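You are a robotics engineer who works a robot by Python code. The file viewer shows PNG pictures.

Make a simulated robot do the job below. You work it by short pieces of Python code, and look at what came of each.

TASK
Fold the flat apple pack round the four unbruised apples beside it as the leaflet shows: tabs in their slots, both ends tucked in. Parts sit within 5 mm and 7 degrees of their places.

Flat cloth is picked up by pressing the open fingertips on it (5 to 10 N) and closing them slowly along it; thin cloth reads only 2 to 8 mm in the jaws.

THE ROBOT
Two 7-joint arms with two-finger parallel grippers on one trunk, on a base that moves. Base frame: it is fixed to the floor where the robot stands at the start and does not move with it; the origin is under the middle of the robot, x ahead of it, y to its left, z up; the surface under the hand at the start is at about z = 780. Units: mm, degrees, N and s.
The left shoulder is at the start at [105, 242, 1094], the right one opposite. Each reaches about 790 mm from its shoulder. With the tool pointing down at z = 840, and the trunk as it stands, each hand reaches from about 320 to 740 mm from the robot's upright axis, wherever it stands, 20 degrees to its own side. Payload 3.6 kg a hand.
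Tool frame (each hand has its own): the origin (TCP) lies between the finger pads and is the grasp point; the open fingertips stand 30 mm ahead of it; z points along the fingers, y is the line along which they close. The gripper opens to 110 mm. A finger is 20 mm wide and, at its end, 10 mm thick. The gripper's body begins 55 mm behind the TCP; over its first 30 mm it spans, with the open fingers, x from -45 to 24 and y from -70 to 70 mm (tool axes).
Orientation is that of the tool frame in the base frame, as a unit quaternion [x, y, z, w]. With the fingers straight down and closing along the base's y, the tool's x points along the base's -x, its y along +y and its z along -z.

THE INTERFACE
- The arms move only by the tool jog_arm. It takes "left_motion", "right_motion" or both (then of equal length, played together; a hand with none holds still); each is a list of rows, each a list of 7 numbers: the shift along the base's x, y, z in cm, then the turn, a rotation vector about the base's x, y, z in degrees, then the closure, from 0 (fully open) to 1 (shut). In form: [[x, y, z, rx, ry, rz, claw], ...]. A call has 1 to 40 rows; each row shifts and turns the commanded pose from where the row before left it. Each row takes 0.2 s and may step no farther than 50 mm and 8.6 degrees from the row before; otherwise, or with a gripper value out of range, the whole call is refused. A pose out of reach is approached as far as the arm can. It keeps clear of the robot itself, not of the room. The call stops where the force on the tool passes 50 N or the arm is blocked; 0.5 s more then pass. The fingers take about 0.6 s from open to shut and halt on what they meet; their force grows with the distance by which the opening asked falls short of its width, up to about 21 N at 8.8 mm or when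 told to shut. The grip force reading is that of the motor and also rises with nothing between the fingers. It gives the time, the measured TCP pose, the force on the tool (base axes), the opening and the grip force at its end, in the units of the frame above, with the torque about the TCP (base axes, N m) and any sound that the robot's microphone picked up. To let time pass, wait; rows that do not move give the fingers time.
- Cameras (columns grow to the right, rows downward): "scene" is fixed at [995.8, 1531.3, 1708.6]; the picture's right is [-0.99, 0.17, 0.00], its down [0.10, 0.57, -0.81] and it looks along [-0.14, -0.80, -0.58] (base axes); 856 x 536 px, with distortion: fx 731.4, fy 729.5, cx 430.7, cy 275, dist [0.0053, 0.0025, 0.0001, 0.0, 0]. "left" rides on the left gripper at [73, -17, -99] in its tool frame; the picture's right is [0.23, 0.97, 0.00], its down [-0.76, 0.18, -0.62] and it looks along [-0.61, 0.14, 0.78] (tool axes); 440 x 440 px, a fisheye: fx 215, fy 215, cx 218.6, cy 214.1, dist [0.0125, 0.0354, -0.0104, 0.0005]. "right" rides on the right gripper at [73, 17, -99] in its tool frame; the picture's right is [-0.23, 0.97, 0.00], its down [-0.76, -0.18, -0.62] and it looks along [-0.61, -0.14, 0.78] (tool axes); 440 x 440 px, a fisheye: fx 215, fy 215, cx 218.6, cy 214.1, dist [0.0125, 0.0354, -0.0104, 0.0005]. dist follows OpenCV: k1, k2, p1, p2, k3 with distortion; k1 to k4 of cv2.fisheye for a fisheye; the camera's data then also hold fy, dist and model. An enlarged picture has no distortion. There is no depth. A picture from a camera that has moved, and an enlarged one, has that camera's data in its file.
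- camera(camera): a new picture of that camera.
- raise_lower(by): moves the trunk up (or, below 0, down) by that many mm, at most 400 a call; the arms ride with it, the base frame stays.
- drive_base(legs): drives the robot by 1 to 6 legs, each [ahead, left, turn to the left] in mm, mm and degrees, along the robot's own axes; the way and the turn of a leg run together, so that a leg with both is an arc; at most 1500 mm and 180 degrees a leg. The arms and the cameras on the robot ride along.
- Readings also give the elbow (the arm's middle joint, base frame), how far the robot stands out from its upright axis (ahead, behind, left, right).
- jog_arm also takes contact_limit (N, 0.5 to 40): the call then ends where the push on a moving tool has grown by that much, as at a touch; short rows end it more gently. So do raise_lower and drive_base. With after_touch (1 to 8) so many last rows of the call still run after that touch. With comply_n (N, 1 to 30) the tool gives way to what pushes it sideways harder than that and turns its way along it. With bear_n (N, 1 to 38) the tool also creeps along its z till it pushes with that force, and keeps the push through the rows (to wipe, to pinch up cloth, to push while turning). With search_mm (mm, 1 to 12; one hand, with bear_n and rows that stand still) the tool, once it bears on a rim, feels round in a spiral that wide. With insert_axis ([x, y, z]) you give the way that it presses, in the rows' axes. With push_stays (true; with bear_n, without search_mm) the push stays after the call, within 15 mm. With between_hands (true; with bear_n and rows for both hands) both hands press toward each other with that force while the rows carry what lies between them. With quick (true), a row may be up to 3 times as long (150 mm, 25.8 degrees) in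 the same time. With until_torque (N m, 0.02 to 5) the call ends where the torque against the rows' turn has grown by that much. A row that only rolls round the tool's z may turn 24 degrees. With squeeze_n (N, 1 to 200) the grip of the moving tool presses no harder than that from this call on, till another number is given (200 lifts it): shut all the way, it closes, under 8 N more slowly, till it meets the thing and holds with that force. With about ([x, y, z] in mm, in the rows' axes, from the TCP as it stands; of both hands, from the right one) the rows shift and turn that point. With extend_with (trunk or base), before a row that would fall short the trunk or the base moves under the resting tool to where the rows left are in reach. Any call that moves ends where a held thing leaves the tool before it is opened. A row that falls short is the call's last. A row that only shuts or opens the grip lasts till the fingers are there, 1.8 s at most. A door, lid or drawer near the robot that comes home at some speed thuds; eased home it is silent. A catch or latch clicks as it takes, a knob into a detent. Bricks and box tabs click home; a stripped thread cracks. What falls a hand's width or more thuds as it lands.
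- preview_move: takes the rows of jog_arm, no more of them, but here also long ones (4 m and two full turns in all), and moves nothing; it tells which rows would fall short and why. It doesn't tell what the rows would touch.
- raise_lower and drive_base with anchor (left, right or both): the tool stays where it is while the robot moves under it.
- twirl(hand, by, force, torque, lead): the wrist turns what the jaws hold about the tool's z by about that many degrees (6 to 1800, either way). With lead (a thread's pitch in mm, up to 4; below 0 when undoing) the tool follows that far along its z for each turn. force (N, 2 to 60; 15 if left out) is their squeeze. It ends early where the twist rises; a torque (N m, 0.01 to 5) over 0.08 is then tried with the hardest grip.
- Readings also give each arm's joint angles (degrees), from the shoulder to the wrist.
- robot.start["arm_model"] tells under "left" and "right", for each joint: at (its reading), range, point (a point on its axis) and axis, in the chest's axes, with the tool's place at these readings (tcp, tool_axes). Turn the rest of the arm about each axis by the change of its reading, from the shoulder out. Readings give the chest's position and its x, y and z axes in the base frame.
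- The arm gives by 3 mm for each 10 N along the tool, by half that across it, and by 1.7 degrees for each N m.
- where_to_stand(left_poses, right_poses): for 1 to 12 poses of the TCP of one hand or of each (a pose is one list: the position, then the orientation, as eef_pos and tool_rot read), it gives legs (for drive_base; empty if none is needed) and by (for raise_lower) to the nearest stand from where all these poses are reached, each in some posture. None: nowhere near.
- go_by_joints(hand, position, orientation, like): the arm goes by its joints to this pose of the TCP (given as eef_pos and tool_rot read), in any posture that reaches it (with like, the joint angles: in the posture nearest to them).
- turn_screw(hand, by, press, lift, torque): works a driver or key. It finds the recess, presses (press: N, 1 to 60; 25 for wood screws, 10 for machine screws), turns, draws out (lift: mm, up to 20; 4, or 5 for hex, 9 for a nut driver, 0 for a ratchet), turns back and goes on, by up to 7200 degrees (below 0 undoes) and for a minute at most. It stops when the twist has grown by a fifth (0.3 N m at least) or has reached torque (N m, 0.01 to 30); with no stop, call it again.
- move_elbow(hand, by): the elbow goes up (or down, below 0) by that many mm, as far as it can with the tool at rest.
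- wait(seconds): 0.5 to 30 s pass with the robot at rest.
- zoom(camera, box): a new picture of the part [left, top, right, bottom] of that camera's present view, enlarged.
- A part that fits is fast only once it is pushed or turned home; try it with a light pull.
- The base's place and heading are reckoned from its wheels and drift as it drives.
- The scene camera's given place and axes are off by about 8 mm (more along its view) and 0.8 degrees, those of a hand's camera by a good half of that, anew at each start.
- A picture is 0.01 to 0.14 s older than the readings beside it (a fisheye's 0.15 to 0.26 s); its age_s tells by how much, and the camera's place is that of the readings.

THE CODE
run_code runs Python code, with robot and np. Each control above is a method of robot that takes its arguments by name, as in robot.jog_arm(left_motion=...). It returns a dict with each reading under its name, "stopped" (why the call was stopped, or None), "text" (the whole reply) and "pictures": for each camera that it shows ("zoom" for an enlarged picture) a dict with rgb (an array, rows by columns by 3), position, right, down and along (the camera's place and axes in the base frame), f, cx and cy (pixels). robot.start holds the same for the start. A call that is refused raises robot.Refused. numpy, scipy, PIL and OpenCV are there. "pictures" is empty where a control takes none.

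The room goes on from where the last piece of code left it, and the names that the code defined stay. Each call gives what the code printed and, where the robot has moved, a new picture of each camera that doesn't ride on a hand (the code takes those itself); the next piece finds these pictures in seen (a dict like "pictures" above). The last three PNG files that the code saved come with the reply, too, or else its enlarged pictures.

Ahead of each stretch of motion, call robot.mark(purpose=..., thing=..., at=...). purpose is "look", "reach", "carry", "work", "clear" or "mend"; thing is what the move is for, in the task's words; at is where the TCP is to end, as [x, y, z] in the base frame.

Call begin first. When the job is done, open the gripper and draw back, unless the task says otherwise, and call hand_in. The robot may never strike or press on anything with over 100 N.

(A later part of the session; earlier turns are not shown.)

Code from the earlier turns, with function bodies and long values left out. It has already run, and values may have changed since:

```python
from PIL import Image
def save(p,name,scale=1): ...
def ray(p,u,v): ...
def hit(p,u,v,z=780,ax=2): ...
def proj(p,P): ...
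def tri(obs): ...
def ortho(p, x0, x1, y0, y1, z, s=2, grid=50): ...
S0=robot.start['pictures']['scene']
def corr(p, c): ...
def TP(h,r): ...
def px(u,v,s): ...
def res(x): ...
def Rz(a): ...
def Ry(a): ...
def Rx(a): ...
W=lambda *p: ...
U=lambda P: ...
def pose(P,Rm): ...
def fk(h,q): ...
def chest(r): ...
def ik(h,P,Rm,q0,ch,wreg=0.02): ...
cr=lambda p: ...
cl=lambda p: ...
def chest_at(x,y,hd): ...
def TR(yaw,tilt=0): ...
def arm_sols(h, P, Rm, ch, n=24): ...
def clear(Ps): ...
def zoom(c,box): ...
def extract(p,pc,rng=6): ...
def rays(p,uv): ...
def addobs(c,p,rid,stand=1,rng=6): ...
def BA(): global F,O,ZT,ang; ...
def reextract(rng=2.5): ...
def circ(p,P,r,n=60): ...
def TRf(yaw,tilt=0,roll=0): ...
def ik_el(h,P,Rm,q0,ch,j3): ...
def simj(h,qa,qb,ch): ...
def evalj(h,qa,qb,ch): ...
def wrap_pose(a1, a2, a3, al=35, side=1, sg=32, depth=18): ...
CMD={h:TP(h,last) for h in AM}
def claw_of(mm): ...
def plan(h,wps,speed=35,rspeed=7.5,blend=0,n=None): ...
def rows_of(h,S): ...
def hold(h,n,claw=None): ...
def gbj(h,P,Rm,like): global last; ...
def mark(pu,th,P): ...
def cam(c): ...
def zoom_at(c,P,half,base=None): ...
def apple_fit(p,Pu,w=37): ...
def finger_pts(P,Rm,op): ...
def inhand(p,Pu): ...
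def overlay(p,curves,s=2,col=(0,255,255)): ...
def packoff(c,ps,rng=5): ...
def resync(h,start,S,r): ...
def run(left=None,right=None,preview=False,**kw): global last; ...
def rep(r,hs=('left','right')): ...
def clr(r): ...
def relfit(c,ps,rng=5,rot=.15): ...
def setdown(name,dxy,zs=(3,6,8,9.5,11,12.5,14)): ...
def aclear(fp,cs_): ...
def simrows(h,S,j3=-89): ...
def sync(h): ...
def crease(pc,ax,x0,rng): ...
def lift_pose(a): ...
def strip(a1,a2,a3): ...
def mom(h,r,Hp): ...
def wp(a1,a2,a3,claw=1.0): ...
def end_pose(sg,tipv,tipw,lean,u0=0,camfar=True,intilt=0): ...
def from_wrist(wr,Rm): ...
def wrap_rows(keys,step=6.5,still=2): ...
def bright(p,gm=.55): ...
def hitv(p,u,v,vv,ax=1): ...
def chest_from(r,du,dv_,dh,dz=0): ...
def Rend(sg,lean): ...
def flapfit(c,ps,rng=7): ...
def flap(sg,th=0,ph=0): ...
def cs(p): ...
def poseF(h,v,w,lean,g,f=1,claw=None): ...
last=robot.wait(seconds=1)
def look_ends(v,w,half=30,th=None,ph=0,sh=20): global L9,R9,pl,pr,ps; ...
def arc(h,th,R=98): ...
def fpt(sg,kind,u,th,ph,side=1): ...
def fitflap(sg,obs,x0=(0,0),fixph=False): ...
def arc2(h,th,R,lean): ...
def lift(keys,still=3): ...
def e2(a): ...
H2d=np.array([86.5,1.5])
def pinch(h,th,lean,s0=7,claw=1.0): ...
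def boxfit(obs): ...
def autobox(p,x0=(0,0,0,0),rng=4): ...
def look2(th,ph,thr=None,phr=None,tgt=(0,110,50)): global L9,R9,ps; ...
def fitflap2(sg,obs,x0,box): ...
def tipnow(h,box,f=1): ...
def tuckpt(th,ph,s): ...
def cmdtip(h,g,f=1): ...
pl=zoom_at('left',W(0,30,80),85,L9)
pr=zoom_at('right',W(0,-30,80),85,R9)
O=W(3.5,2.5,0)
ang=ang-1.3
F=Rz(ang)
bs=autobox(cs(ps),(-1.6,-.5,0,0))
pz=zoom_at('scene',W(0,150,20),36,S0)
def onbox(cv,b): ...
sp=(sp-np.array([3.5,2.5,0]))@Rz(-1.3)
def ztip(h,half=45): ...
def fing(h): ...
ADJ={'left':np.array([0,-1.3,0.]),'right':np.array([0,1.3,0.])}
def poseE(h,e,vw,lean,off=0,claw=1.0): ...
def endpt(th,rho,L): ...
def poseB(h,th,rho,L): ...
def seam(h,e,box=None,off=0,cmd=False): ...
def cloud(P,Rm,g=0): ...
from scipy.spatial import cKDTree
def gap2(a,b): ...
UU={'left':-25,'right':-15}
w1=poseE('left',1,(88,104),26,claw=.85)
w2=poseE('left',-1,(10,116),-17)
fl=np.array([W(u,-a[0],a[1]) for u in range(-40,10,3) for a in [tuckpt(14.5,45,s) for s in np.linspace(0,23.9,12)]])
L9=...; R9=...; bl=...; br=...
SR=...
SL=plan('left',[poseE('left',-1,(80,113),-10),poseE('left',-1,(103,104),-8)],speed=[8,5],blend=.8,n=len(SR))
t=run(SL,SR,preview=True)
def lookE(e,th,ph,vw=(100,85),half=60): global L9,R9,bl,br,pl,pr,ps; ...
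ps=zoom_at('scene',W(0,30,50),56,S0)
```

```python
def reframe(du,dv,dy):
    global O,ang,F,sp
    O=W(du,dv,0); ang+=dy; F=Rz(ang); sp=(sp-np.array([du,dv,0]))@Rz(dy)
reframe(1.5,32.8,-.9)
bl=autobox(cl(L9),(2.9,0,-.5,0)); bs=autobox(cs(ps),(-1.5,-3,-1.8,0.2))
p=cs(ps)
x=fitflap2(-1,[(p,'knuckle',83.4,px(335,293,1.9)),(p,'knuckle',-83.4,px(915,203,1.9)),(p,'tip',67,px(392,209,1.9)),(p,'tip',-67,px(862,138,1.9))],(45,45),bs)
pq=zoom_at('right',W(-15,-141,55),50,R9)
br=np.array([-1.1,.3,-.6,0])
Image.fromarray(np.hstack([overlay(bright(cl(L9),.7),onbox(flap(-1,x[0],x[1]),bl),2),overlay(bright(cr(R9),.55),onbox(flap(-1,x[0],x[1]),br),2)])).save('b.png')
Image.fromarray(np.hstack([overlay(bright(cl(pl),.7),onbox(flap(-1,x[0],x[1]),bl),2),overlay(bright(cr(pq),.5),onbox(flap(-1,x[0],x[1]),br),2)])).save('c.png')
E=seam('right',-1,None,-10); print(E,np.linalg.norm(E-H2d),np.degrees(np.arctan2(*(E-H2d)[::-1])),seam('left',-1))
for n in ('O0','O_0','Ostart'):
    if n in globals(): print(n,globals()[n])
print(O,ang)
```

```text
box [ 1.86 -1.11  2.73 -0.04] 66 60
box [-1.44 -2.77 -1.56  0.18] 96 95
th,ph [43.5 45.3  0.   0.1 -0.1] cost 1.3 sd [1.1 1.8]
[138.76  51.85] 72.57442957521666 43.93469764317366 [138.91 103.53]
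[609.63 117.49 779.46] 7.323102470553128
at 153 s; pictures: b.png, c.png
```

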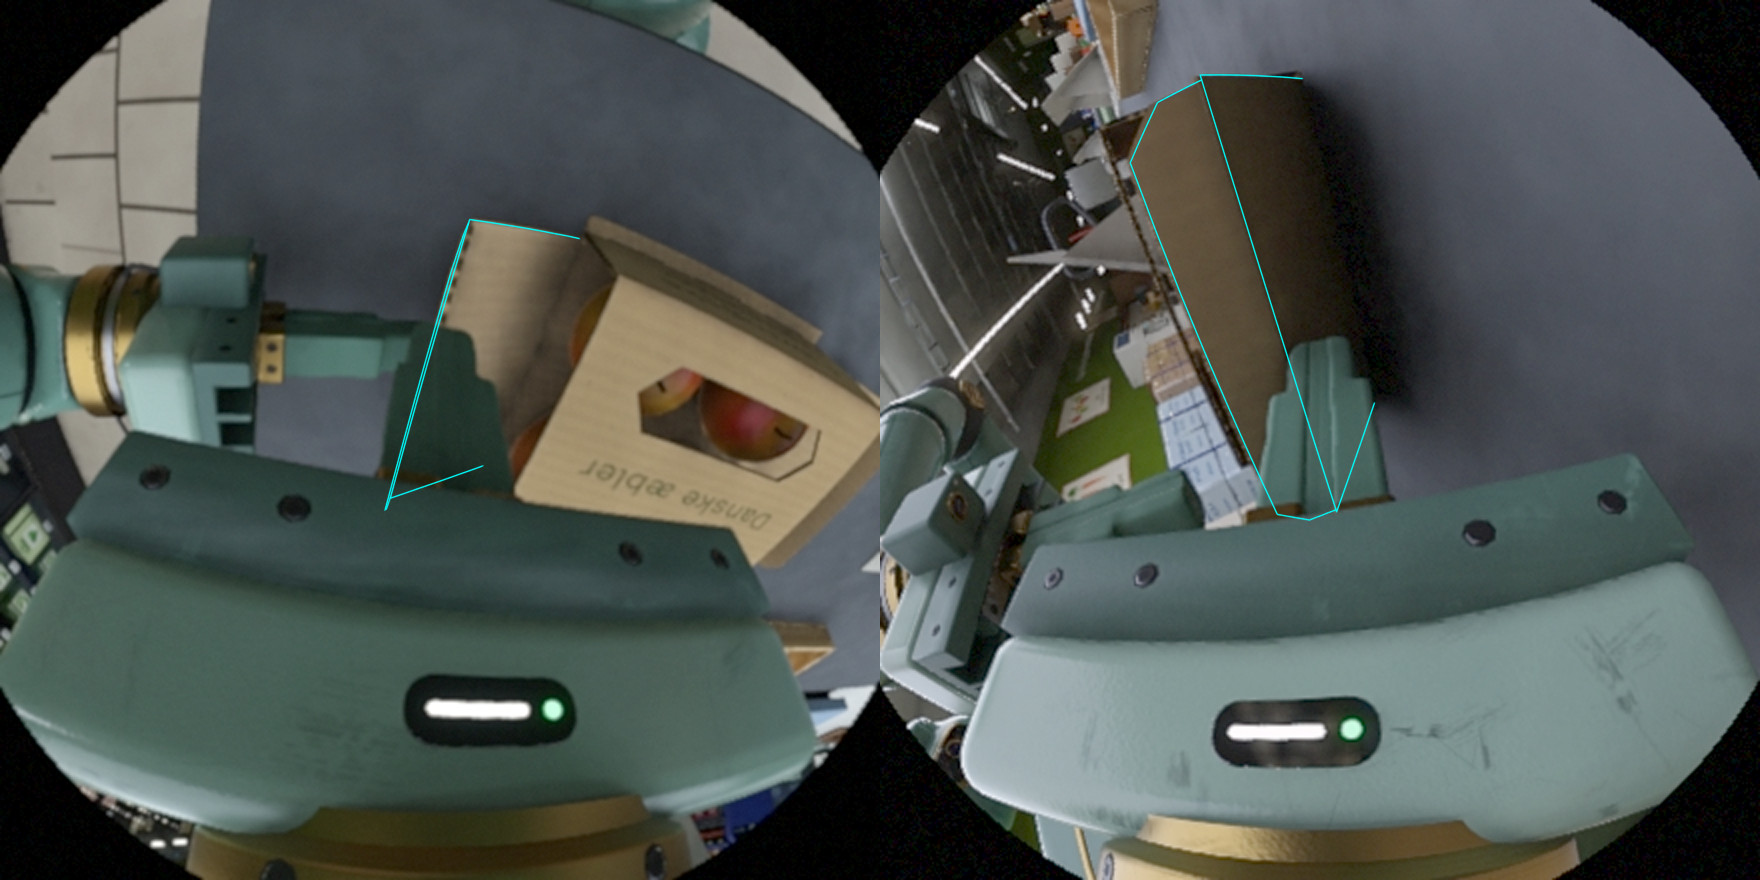

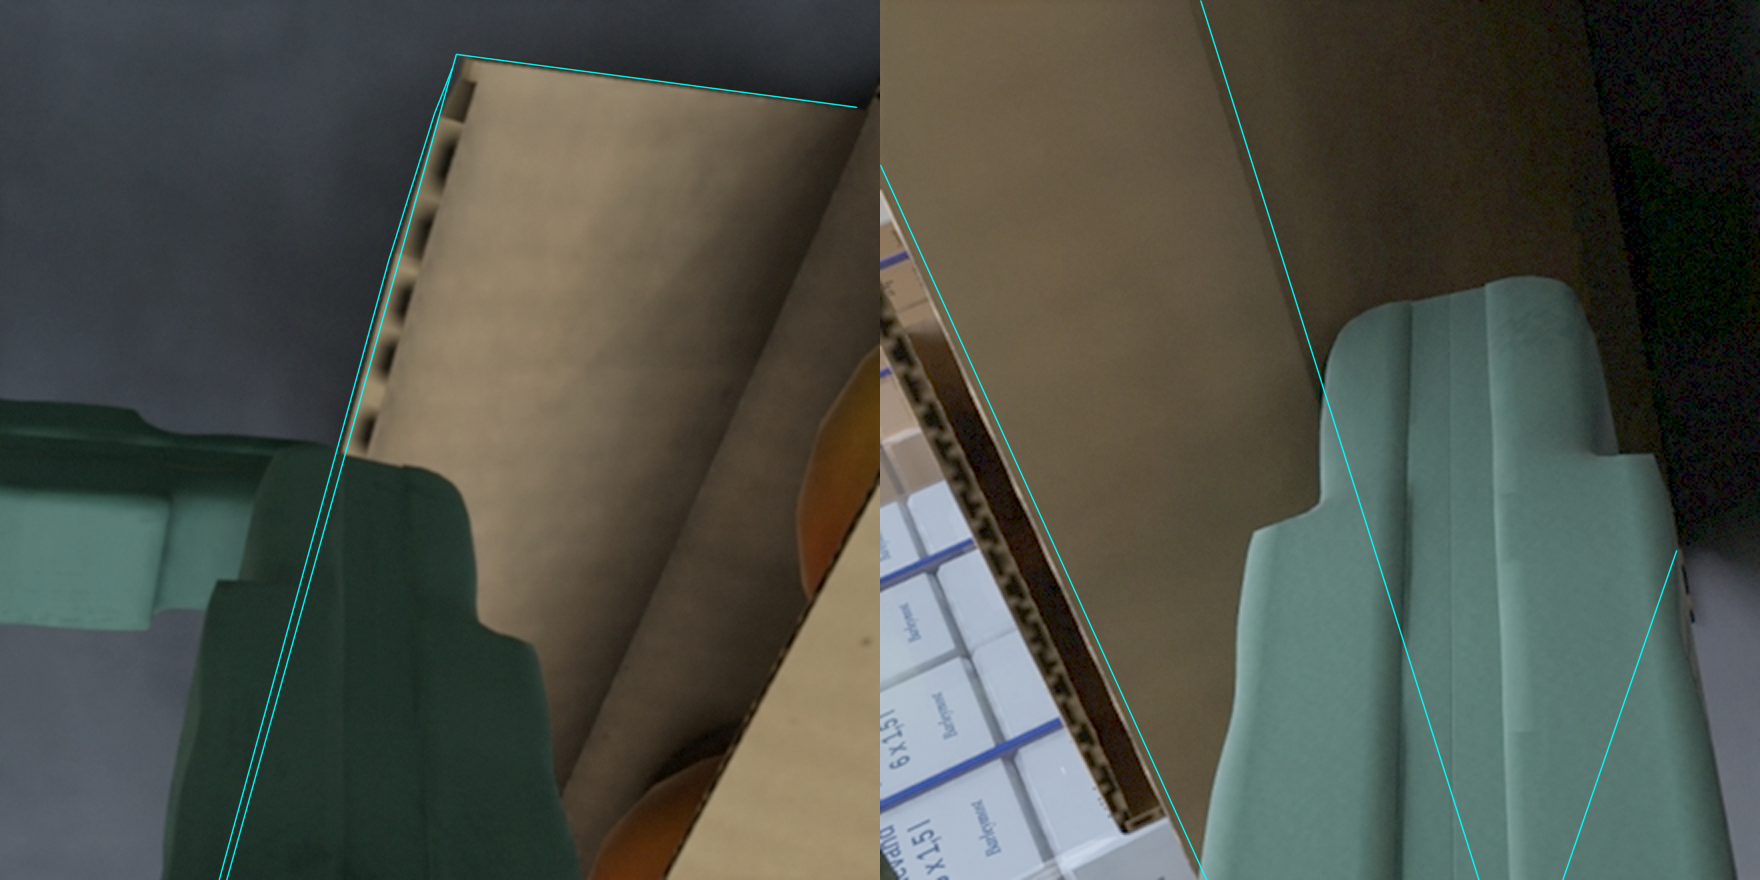

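```python
UU['right']=float(U(CMD['right'][0])[0]); UU['left']=-48
print(UU,seam('right',-1,None,-10,True))
for LA,LB in [(-8,66),(-10,67)]:
    print(LA,LB,[gap2(poseE('left',-1,(103,w),LA),poseB('right',th,72.5,LB)) for w,th in((103,72),(76,62),(76,80),(82,84))])
E=seam('right',-1,None,-10,True)-H2d; th0=np.degrees(np.arctan2(E[1],E[0]))+1.2; r0=np.linalg.norm(E); print(th0,r0)
f=np.cumsum([.4,.8,1,1,1,1,1,1,.8,.4]); f/=f[-1]
SR=[poseB('right',th0+(73-th0)*a,r0+(72.5-r0)*a,65+2*a) for a in f]
SL=plan('left',[poseE('left',-1,(103,103),-10)],n=len(SR))
t=run(SL,SR,preview=True)
if 'every row' in t:
    mark('work','right end of the apple pack',SR[-1][0]); run(SL+[SL[-1]]*2,SR+[SR[-1]]*2)
def lookE(e,th,ph,vw=(100,85),half=60,sh=56):
    global L9,R9,bl,br,bs,ps,pl,pr,pz
    hA='left' if e<0 else 'right'; hB='right' if e<0 else 'left'; X=W(UU[hA],e*vw[0],vw[1])
    L9=cam('left'); R9=cam('right'); ps=zoom_at('scene',W(0,0,50),sh,S0); bs=autobox(cs(ps),bs)
    if e<0: bl=autobox(cl(L9),bl)
    else: br=autobox(cr(R9),br)
    Image.fromarray(np.hstack([overlay(bright(cl(L9),.7),onbox(flap(e,th,ph),bl),2),overlay(bright(cr(R9),.6),onbox(flap(e,th,ph),br),2)])).save('b.png')
    pl=zoom_at('left',X,half,L9); pr=zoom_at('right',X,half,R9)
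    Image.fromarray(np.hstack([overlay(bright(cl(pl),.7),[],2),overlay(bright(cr(pr),.6),[],2)])).save('c.png')
    pz=zoom_at('scene',W(0,e*90,70),30,S0); Image.fromarray(overlay(bright(cs(pz),.8),[],1.7)).save('a.png')
    B={'left':bl,'right':br}
    print('A seam cmd',seam(hA,e,cmd=True),'meas',seam(hA,e),'cam',seam(hA,e,B[hA]),'| B edge cmd',seam(hB,e,None,-10,True),'meas',seam(hB,e,None,-10))
    for h in('left','right'):
        if h+'_mean force' in last: print(h,'mean F',F.T@last[h+'_mean force'])
lookE(-1,71,45)
```

```text
{'left': -48, 'right': -13.858822525168847} [137.35  51.44]
-8 66 [(np.float64(29.5), np.float64(50.2)), (np.float64(20.2), np.float64(38.8)), (np.float64(14.2), np.float64(19.1)), (np.float64(14.2), np.float64(21.9))]
-10 67 [(np.float64(30.1), np.float64(54.4)), (np.float64(20.5), np.float64(43.9)), (np.float64(14.2), np.float64(23.6)), (np.float64(14.3), np.float64(26.1))]
45.685926261214405 71.27164751087267
10 rows: every row is in reach
t 155.1 stopped None chest [260.7, -36.3, 1099.7] []
  left uvw [-47.38 -99.37 133.34] err [ 0.62 -0.28  0.8 ] [-0.37 -0.39 -0.15] F [ 0.24  0.27 -0.1 ] M [1. 1. 0.] open 0.1 16.7 
    q [112.  17. -98. 115. 119. -85. 117.] el [-66. 219. 360.]
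  right uvw [ -12.52 -141.96   73.14] err [ 1.33 -1.8   0.23] [0.06 0.5  0.02] F [ 0.09 -1.63 -1.1 ] M [-4.  1.  3.] open 0.0 17.0 
    q [  75.   55.  -89.  118.  127.  -25. -146.] el [-130. -570.  217.]
box [-0.47  0.03 -0.03  0.19] 114 97
box [1.89 1.23 1.   0.32] 54 53
A seam cmd [103. 103.] meas [103.47 103.83] cam [105.73 102.83] | B edge cmd [109.13  70.39] meas [110.93  70.66]
left mean F [ 0.01  0.34 -0.46]
right mean F [-0.32 -1.51 -1.72]
at 155 s; pictures: scene, b.png, c.png, a.png
```

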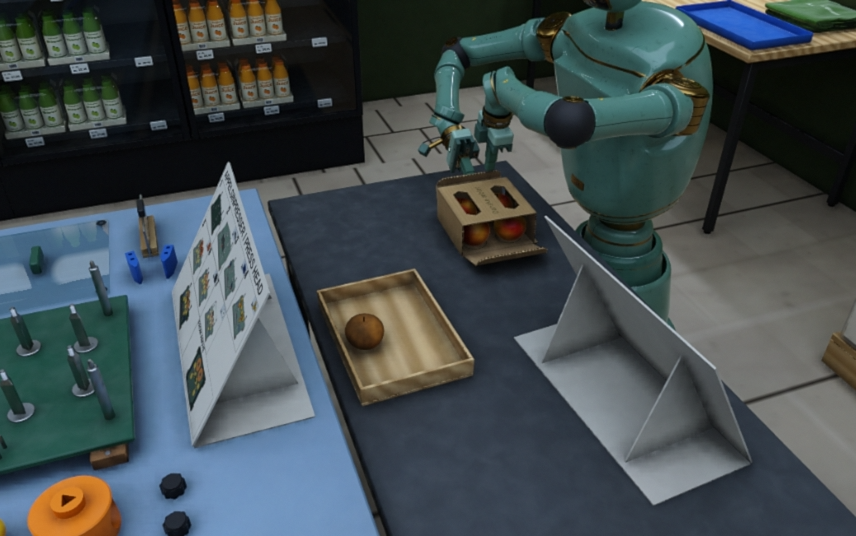

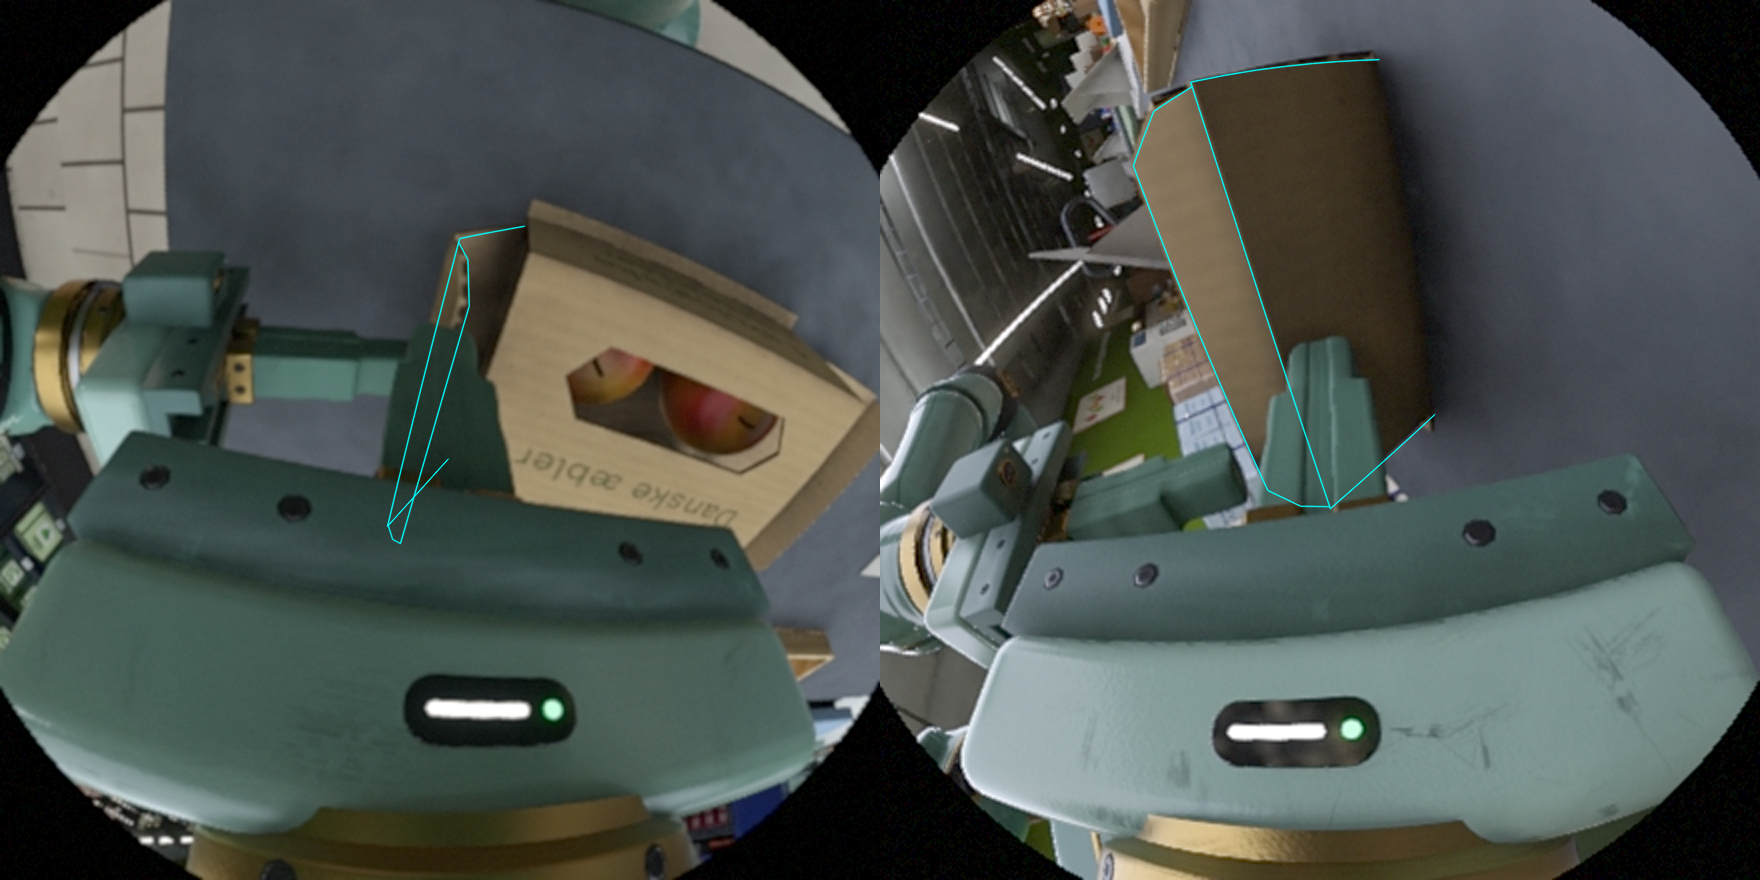

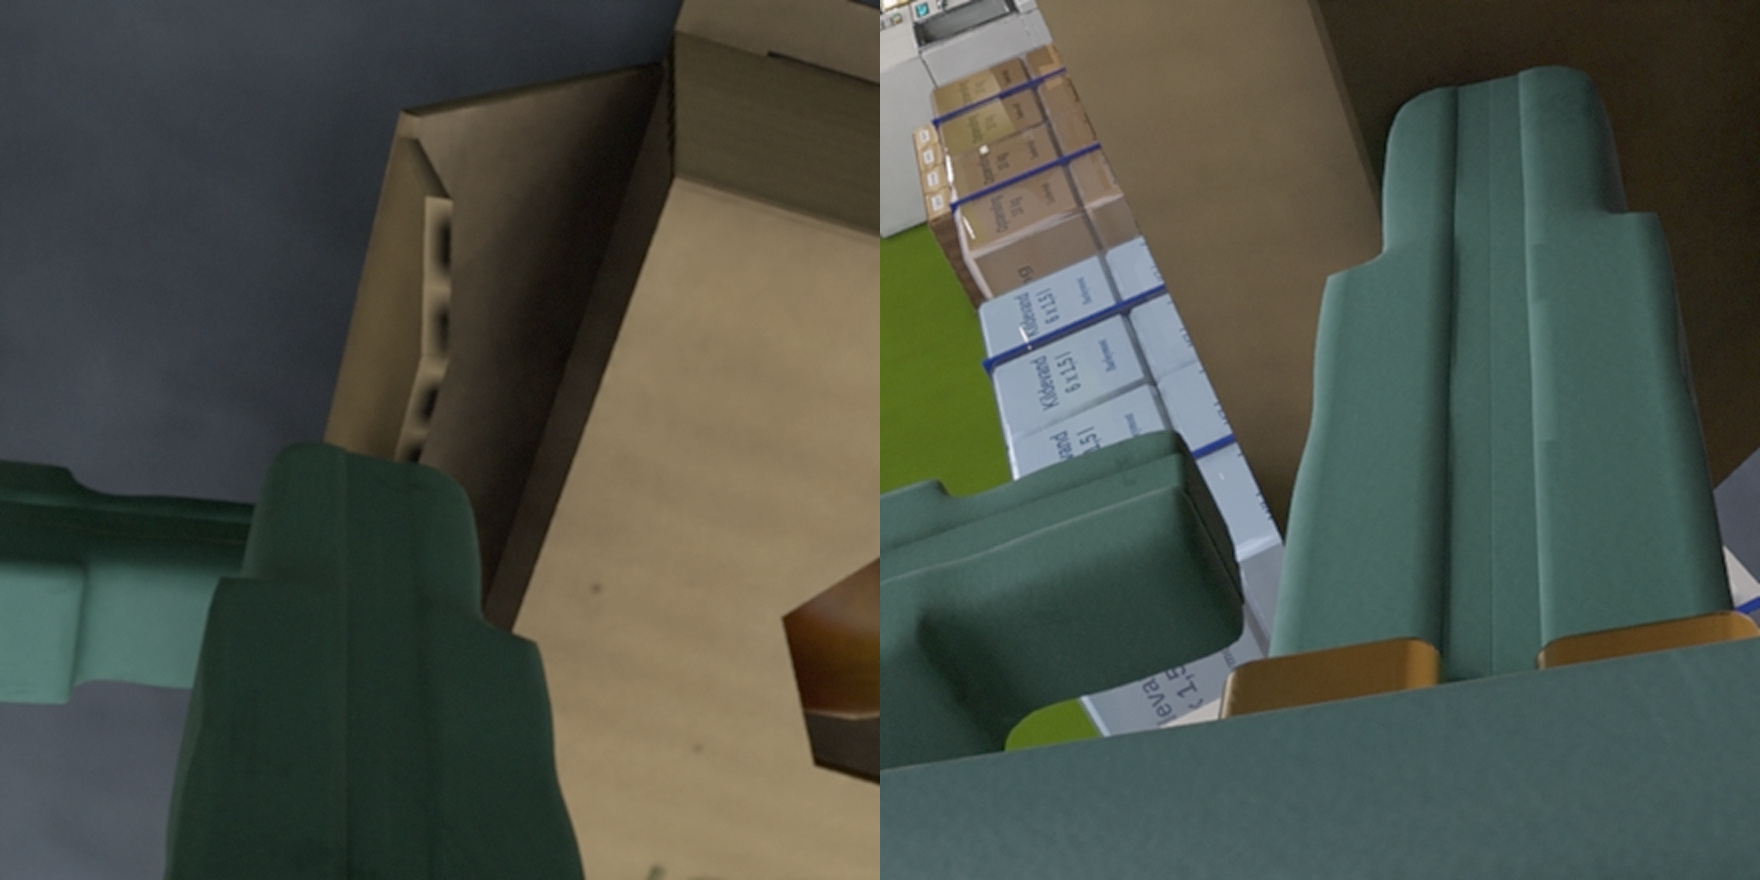

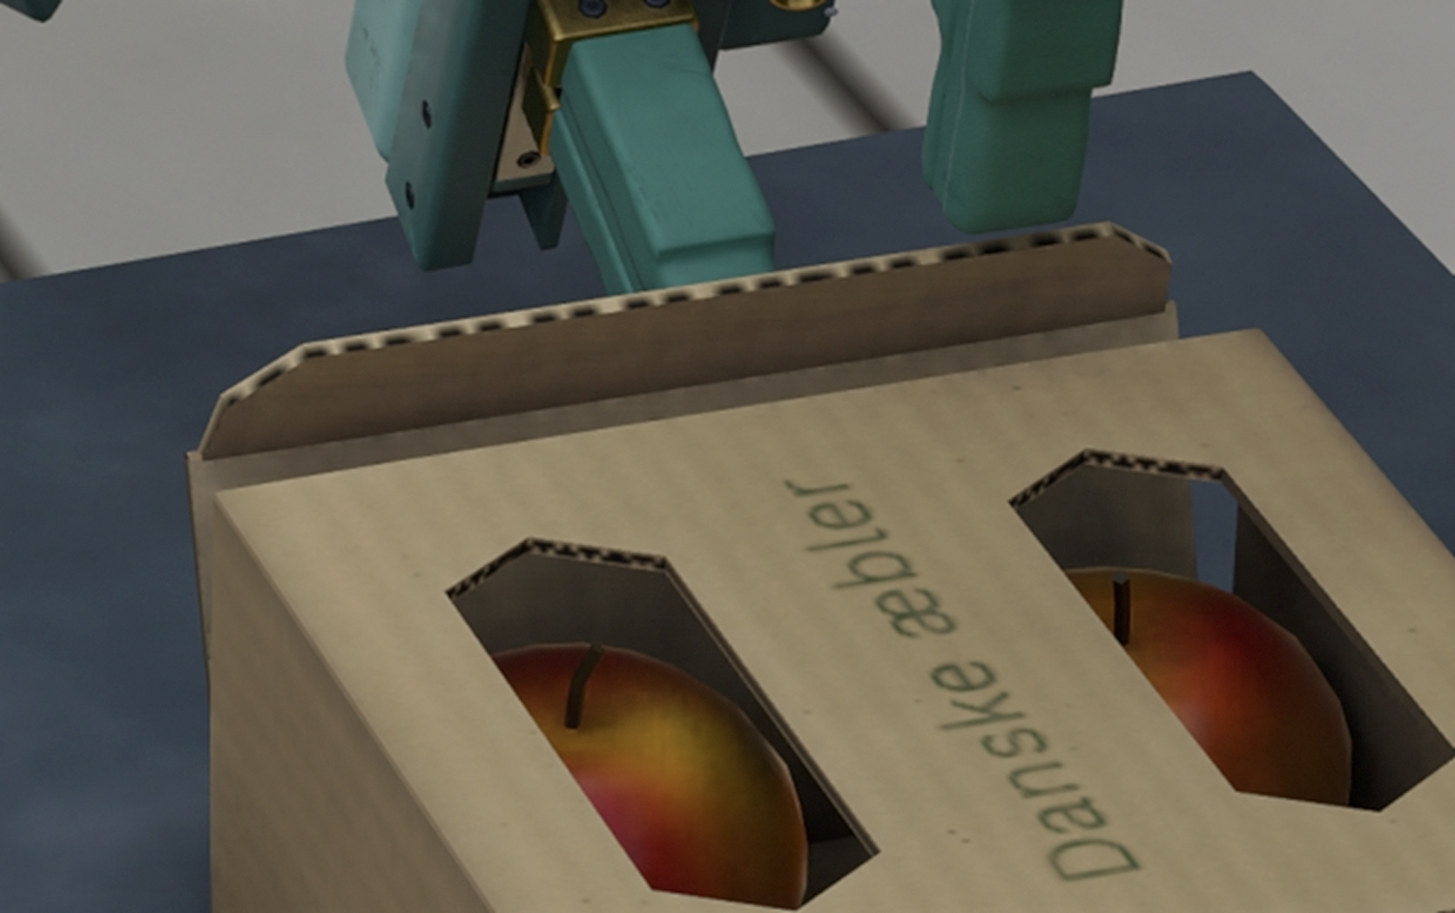

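```python
p=cl(pl); P,Rm=TP('left',last)
print('seam model px',(proj(p,[P+Rm@[9,0,30],P+Rm@[10,0,0]])+.5)*2-.5)
print('top corner model',(proj(p,[W(np.array(q)@Rz(bl[3]).T+bl[:3]) for q in ([-88,-86.5,83],[-88,-86.5,3])])+.5)*2-.5)
print('top corner by ray',U(hit(p,*px(675,174,2),O[2]+83)),'root',U(hit(p,*px(676,30,2),O[2]+3)), 'edge',U(hit(p,*px(513,628,2),O[2]+83)))
q=cs(pz); bz=autobox(q,bs)
x=fitflap2(-1,[(p,'knuckle',-83.4,px(401,110,2),-1),(p,'tip',-67,px(421,358,2),-1),(p,'tip',-67,px(445,359,2),1)],(70,45),bl)
x2=fitflap2(-1,[(q,'knuckle',83.4,px(190,456,1.7)),(q,'knuckle',-83.4,px(1176,306,1.7)),(q,'tip',67,px(304,342,1.7),-1),(q,'tip',-67,px(1110,222,1.7),-1)],(70,45),bz)
print(tuckpt(x[0],x[1],23.9),tuckpt(x2[0],x2[1],23.9))
for nm,uv in (('far',(217,492)),('near',(1259,328))): print(nm,U(hit(q,*px(*uv,1.7),O[2]+83)))
# A's seam seen by the right camera and the left camera
pr_=cr(pr); print('A seam in right cam, model',(proj(pr_,[P+Rm@[-9,0,30],P+Rm@[9,0,30]])+.5)*2-.5+[880,0])
```

```text
seam model px [[378.63 468.87]
 [388.51 621.55]]
top corner model [[672.22 170.99]
 [668.39  36.45]]
top corner by ray [-85.23 -85.31  83.  ] root [-86.53 -84.97   3.  ] edge [-31.75 -84.93  83.  ]
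box [-0.67 -0.44 -0.21  0.29] 82 77
th,ph [69.7 44.1 -0.9  0.2 -0.4] cost 2.5 sd [0.6 1.6]
th,ph [71.3 45.1  0.1 -0.1  0.2] cost 2.0 sd [1.2 1.7]
[105.09  96.67] [102.02  97.  ]
far [ 87.01 -85.33  83.  ]
near [-87.28 -86.55  83.  ]
A seam in right cam, model [[1167.16  463.23]
 [1224.13  574.33]]
at 155 s; pictures: none, as the robot has not moved
```

```python
ADJ['left']=np.array([0,.7,0]); ADJ['right']=np.array([0,1.2,0.])
def seamA(th,ab,s,LA,r=3.5):
    c=tuckpt(th,ab-th,s)+r*e2(ab-90); return c+(10-r)*e2(-LA)+r*e2(-90-LA)
E=seam('right',-1,None,-10,True)-H2d; thB=np.degrees(np.arctan2(E[1],E[0]))+1.19; rB=np.linalg.norm(E); print(thB,rB)
LA=-8
SL=plan('left',[poseE('left',-1,(117,102),-9),poseE('left',-1,(120,94),LA),poseE('left',-1,seamA(70.5,112,17.3,LA)-[0,.8],LA)],speed=[6,5,3],blend=.4)
SR=[(CMD['right'][0],CMD['right'][1],1.0)]*len(SL)
f=np.cumsum([1,1,1,1,1,1,1,1,1,.8,.5]); f/=f[-1]
for a in f:
    x=seamA(70.5-2*a,112+60*a,17.3-6.5*a,LA)-[0,.8+2.4*a]; print(x,end=' ')
    SL.append(poseE('left',-1,x,LA)); SR.append(poseB('right',thB-2*a,rB,67))
print([gap2(a,b) for a,b in list(zip(SL,SR))[::3]])
t=run(SL,SR,preview=True)
if 'every row' in t:
    mark('work','tuck flap of the right end',SL[-1][0]); run(SL+[SL[-1]]*2,SR+[SR[-1]]*2)
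    lookE(-1,68,103,vw=(100,78))
```

```text
72.48087492386298 72.73701924066499
[116.18  87.95] [115.06  86.67] [114.1  85.3] [113.3   83.85] [112.65  82.35] [112.17  80.81] [111.85  79.27] [111.68  77.73] [111.66  76.21] [111.74  75.02] [111.83  74.3 ] [(np.float64(27.7), np.float64(52.0)), (np.float64(19.3), np.float64(39.7)), (np.float64(15.8), np.float64(33.2)), (np.float64(15.8), np.float64(31.5)), (np.float64(15.7), np.float64(28.6)), (np.float64(14.5), np.float64(25.4))]
18 rows: every row is in reach
t 159.2 stopped None chest [260.6, -36.3, 1099.7] []
  left uvw [ -46.49 -107.34  106.64] err [ 1.51 -0.39  2.63] [-0.18 -0.28  0.06] F [0.78 2.12 5.1 ] M [ 6. -2.  2.] open 0.1 16.9 
    q [ 110.   14. -100.  112.  116.  -84.  118.] el [-63. 205. 348.]
  right uvw [ -14.22 -144.16   72.04] err [-0.36 -1.62 -0.03] [-0.04  0.41 -0.04] F [-0.45 -4.28 -3.4 ] M [-7. -0.  4.] open 0.0 16.8 
    q [  74.   55.  -89.  118.  128.  -26. -146.] el [-129. -571.  219.]
box [-1.16 -1.32 -1.14  0.22] 100 98
box [ 2.5   1.57 -0.09  0.18] 56 55
A seam cmd [111.83  74.3 ] meas [112.31  76.94] cam [113.02  77.03] | B edge cmd [112.22  69.56] meas [113.84  69.5 ]
left mean F [1.31 1.97 5.72]
right mean F [-0.1  -3.68 -2.8 ]
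at 159 s; pictures: scene, b.png, c.png, a.png
```

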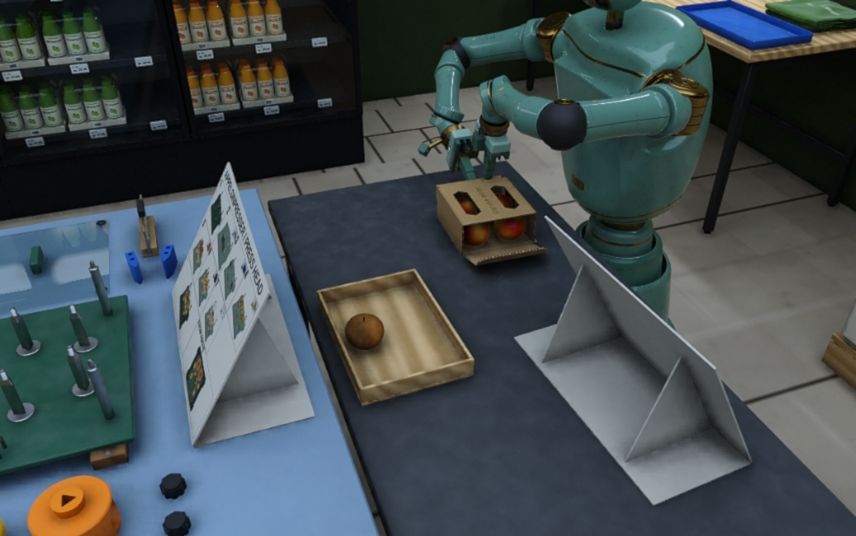

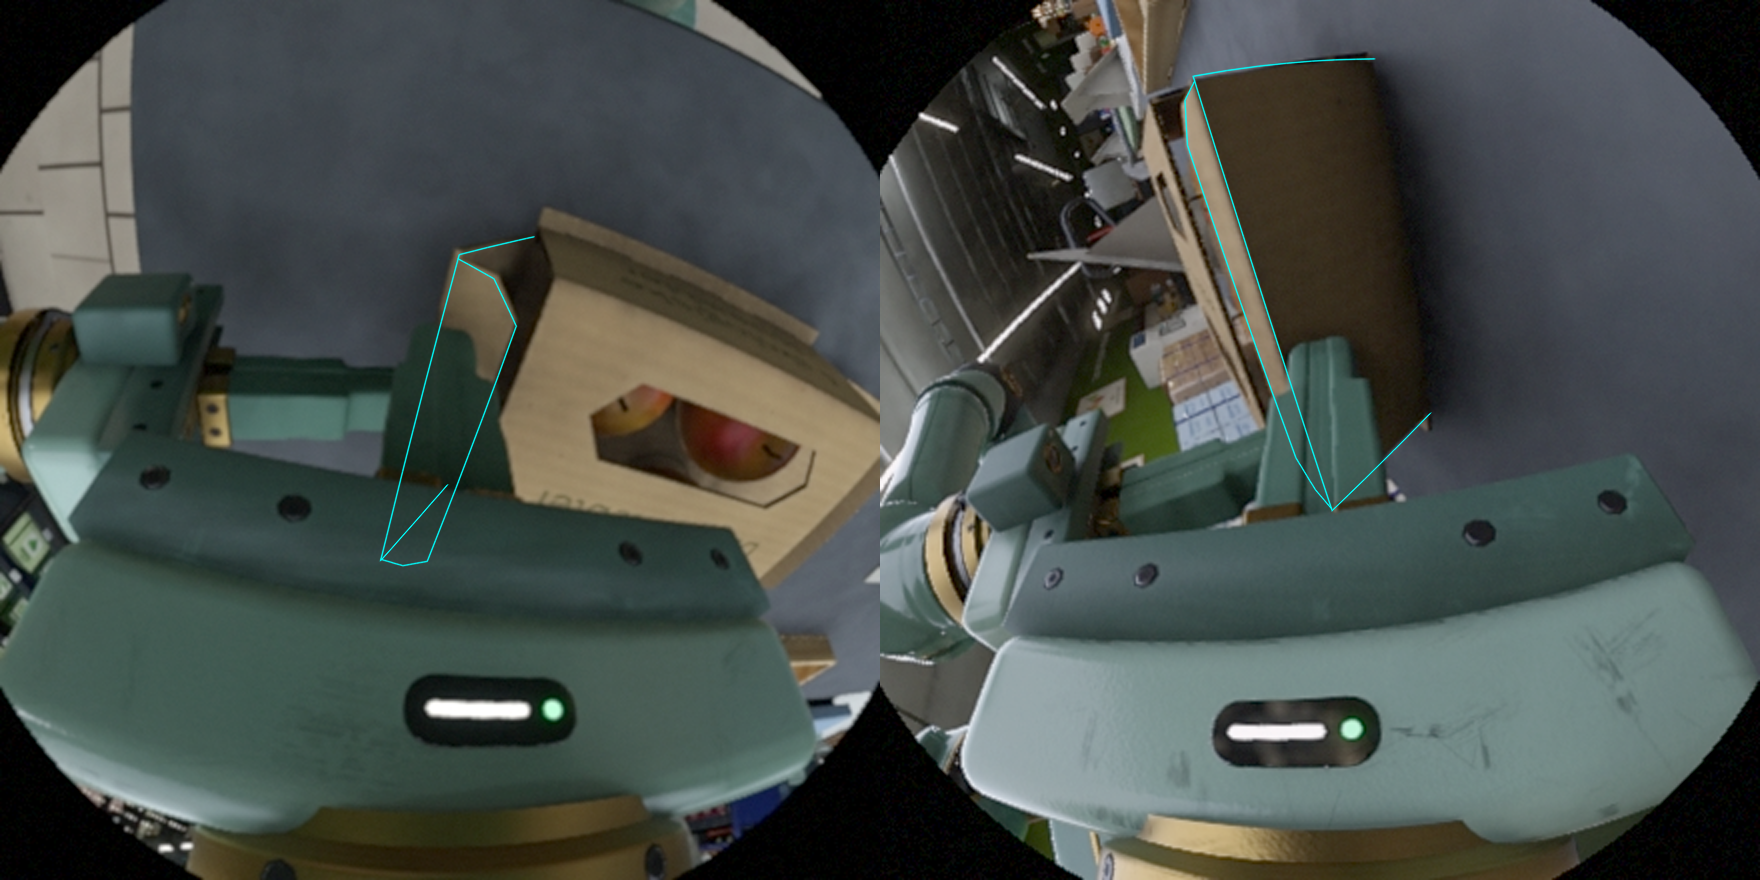

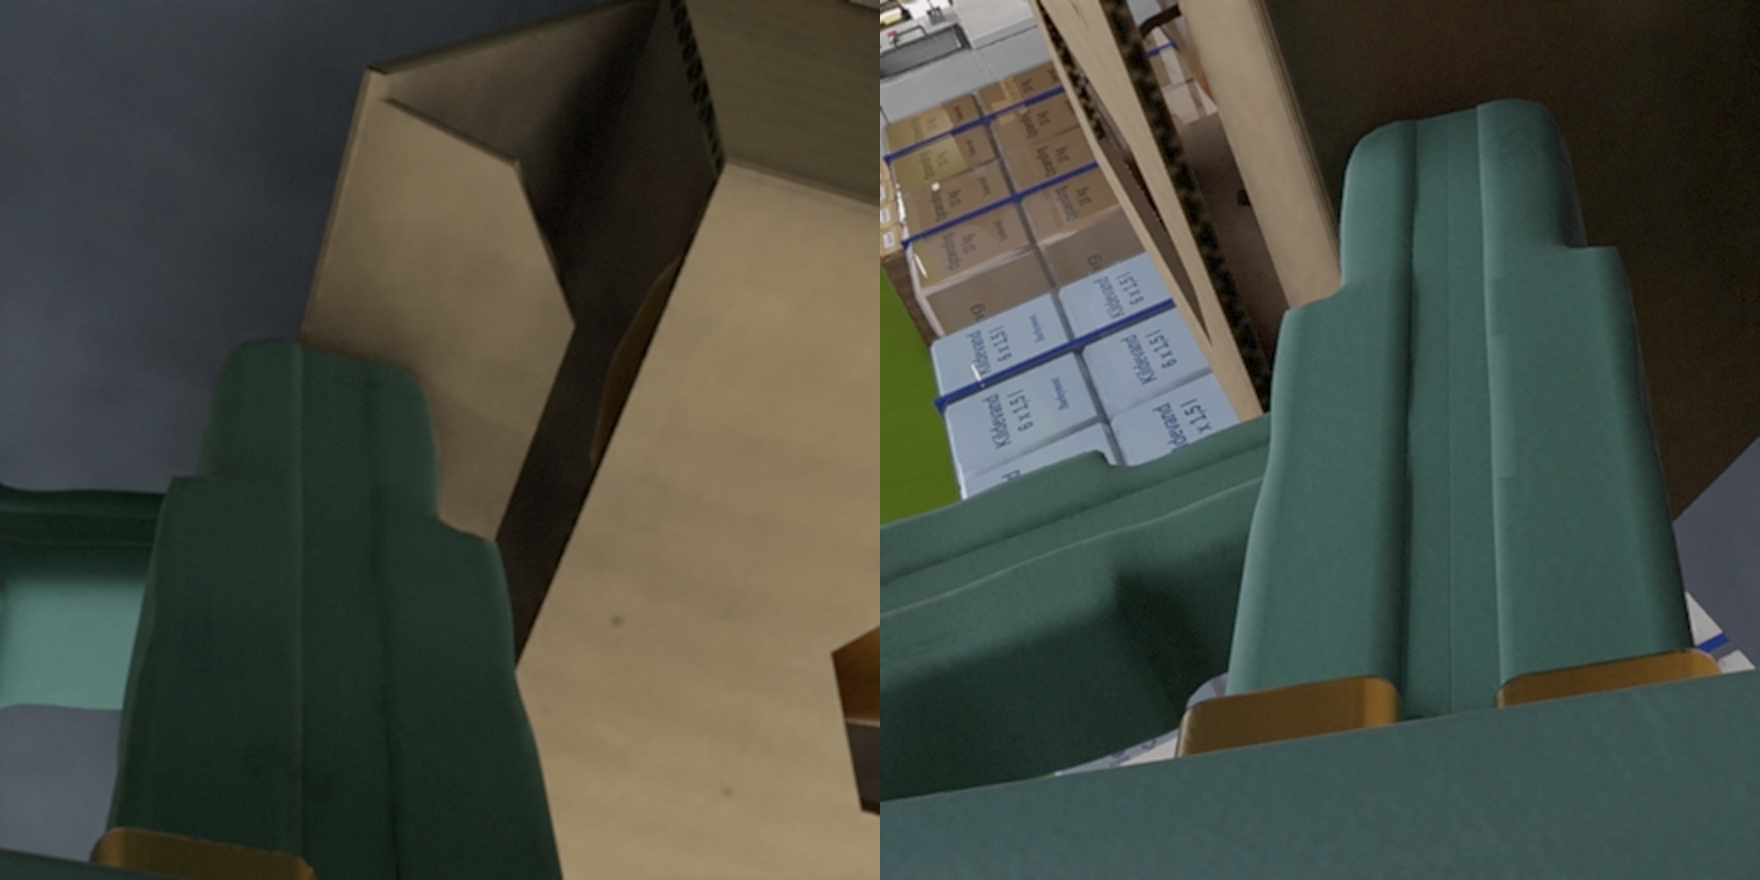

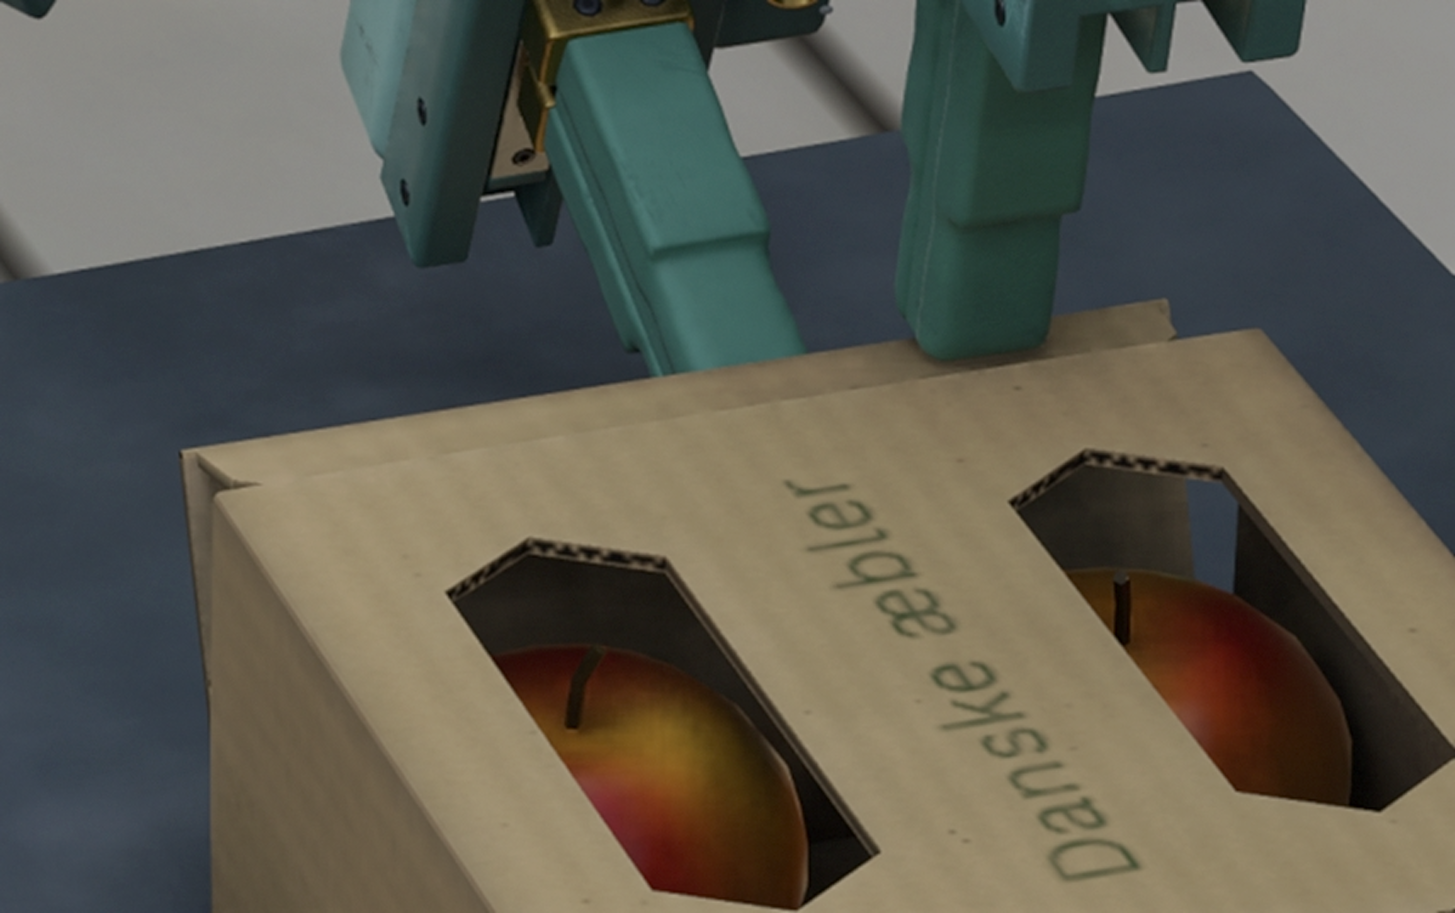

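```python
def line2(obs,e):
    """(v,w) of a line along u from rays of two cameras"""
    A=[];b=[]
    for p,uv in obs:
        d=F.T@ray(p,*uv); o=U(p['position']); n=np.array([d[2],-d[1]]); n/=np.linalg.norm(n); A.append(n); b.append(n@o[1:])
    x=np.linalg.lstsq(np.array(A),np.array(b),rcond=None)[0]; return np.array([e*x[0],x[1]])
p=cl(pl); q=cr(pr); R_=lambda a,b:px(a-880,b,2); L_=lambda a,b:px(a,b,2)
tip=line2([(p,L_(574,328)),(p,L_(497,538)),(q,R_(1180,12)),(q,R_(1288,303))],-1)
edge=line2([(p,L_(724,166)),(p,L_(518,668)),(q,R_(1104,8)),(q,R_(1258,405))],-1)
kn=line2([(p,L_(368,70)),(p,L_(303,335)),(q,R_(1262,10)),(q,R_(1336,215))],-1)
print(tip,edge,kn,'tip in box',tip-edge+[86.5,83.05],'kn',kn-edge+[86.5,83.05])
```

```text
[90.5  76.28] [84.73 83.21] [115.14  72.54] tip in box [92.28 76.13] kn [116.91  72.38]
at 159 s; pictures: none, as the robot has not moved
```

```python
A0=seam('left',-1,cmd=True); E=seam('right',-1,None,-10,True)-H2d; thB=np.degrees(np.arctan2(E[1],E[0]))+1.19; rB=np.linalg.norm(E)
rot2=lambda x,d:H2d+Rz(d)[:2,:2]@(x-H2d)
f=np.cumsum([.5,1,1,1,.5]); f/=f[-1]
SL=[poseE('left',-1,rot2(A0,9.5*a)+[-.4*a,.6*a],LA-2*a) for a in f]; SR=[poseB('right',thB+9.5*a,rB,67) for a in f]
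print(gap2(SL[-1],SR[-1]))
mark('work','tuck flap of the right end',SL[-1][0]); run(SL+[SL[-1]]*2,SR+[SR[-1]]*2)
lookE(-1,77.5,106,vw=(92,80))
```

```text
(np.float64(14.5), np.float64(28.2))
t 160.7 stopped None chest [260.5, -36.5, 1099.7] []
  left uvw [-46.68 -93.91 110.94] err [ 1.32 -0.75  3.31] [-0.12 -0.06 -0.18] F [-1.59  0.2   4.1 ] M [ 4. -2.  1.] open 0.1 16.5 
    q [ 110.   18. -100.  115.  116.  -83.  116.] el [-64. 230. 344.]
  right uvw [ -13.25 -131.88   76.24] err [ 0.61 -0.94  0.84] [0.23 0.58 0.09] F [ 1.09 -1.75  1.3 ] M [ 4. -2. -3.] open 0.0 16.6 
    q [  76.   54.  -90.  118.  125.  -24. -143.] el [-127. -566.  218.]
box [-1.37 -1.52 -1.37  0.15] 99 99
box [3.63 0.93 0.55 0.16] 54 54
A seam cmd [99.07 78.08] meas [99.88 81.41] cam [99.98 80.86] | B edge cmd [100.62  72.88] meas [101.55  73.85]
left mean F [-0.05  0.15  3.74]
right mean F [-0.   -1.89 -0.97]
at 161 s; pictures: scene, b.png, c.png, a.png
```

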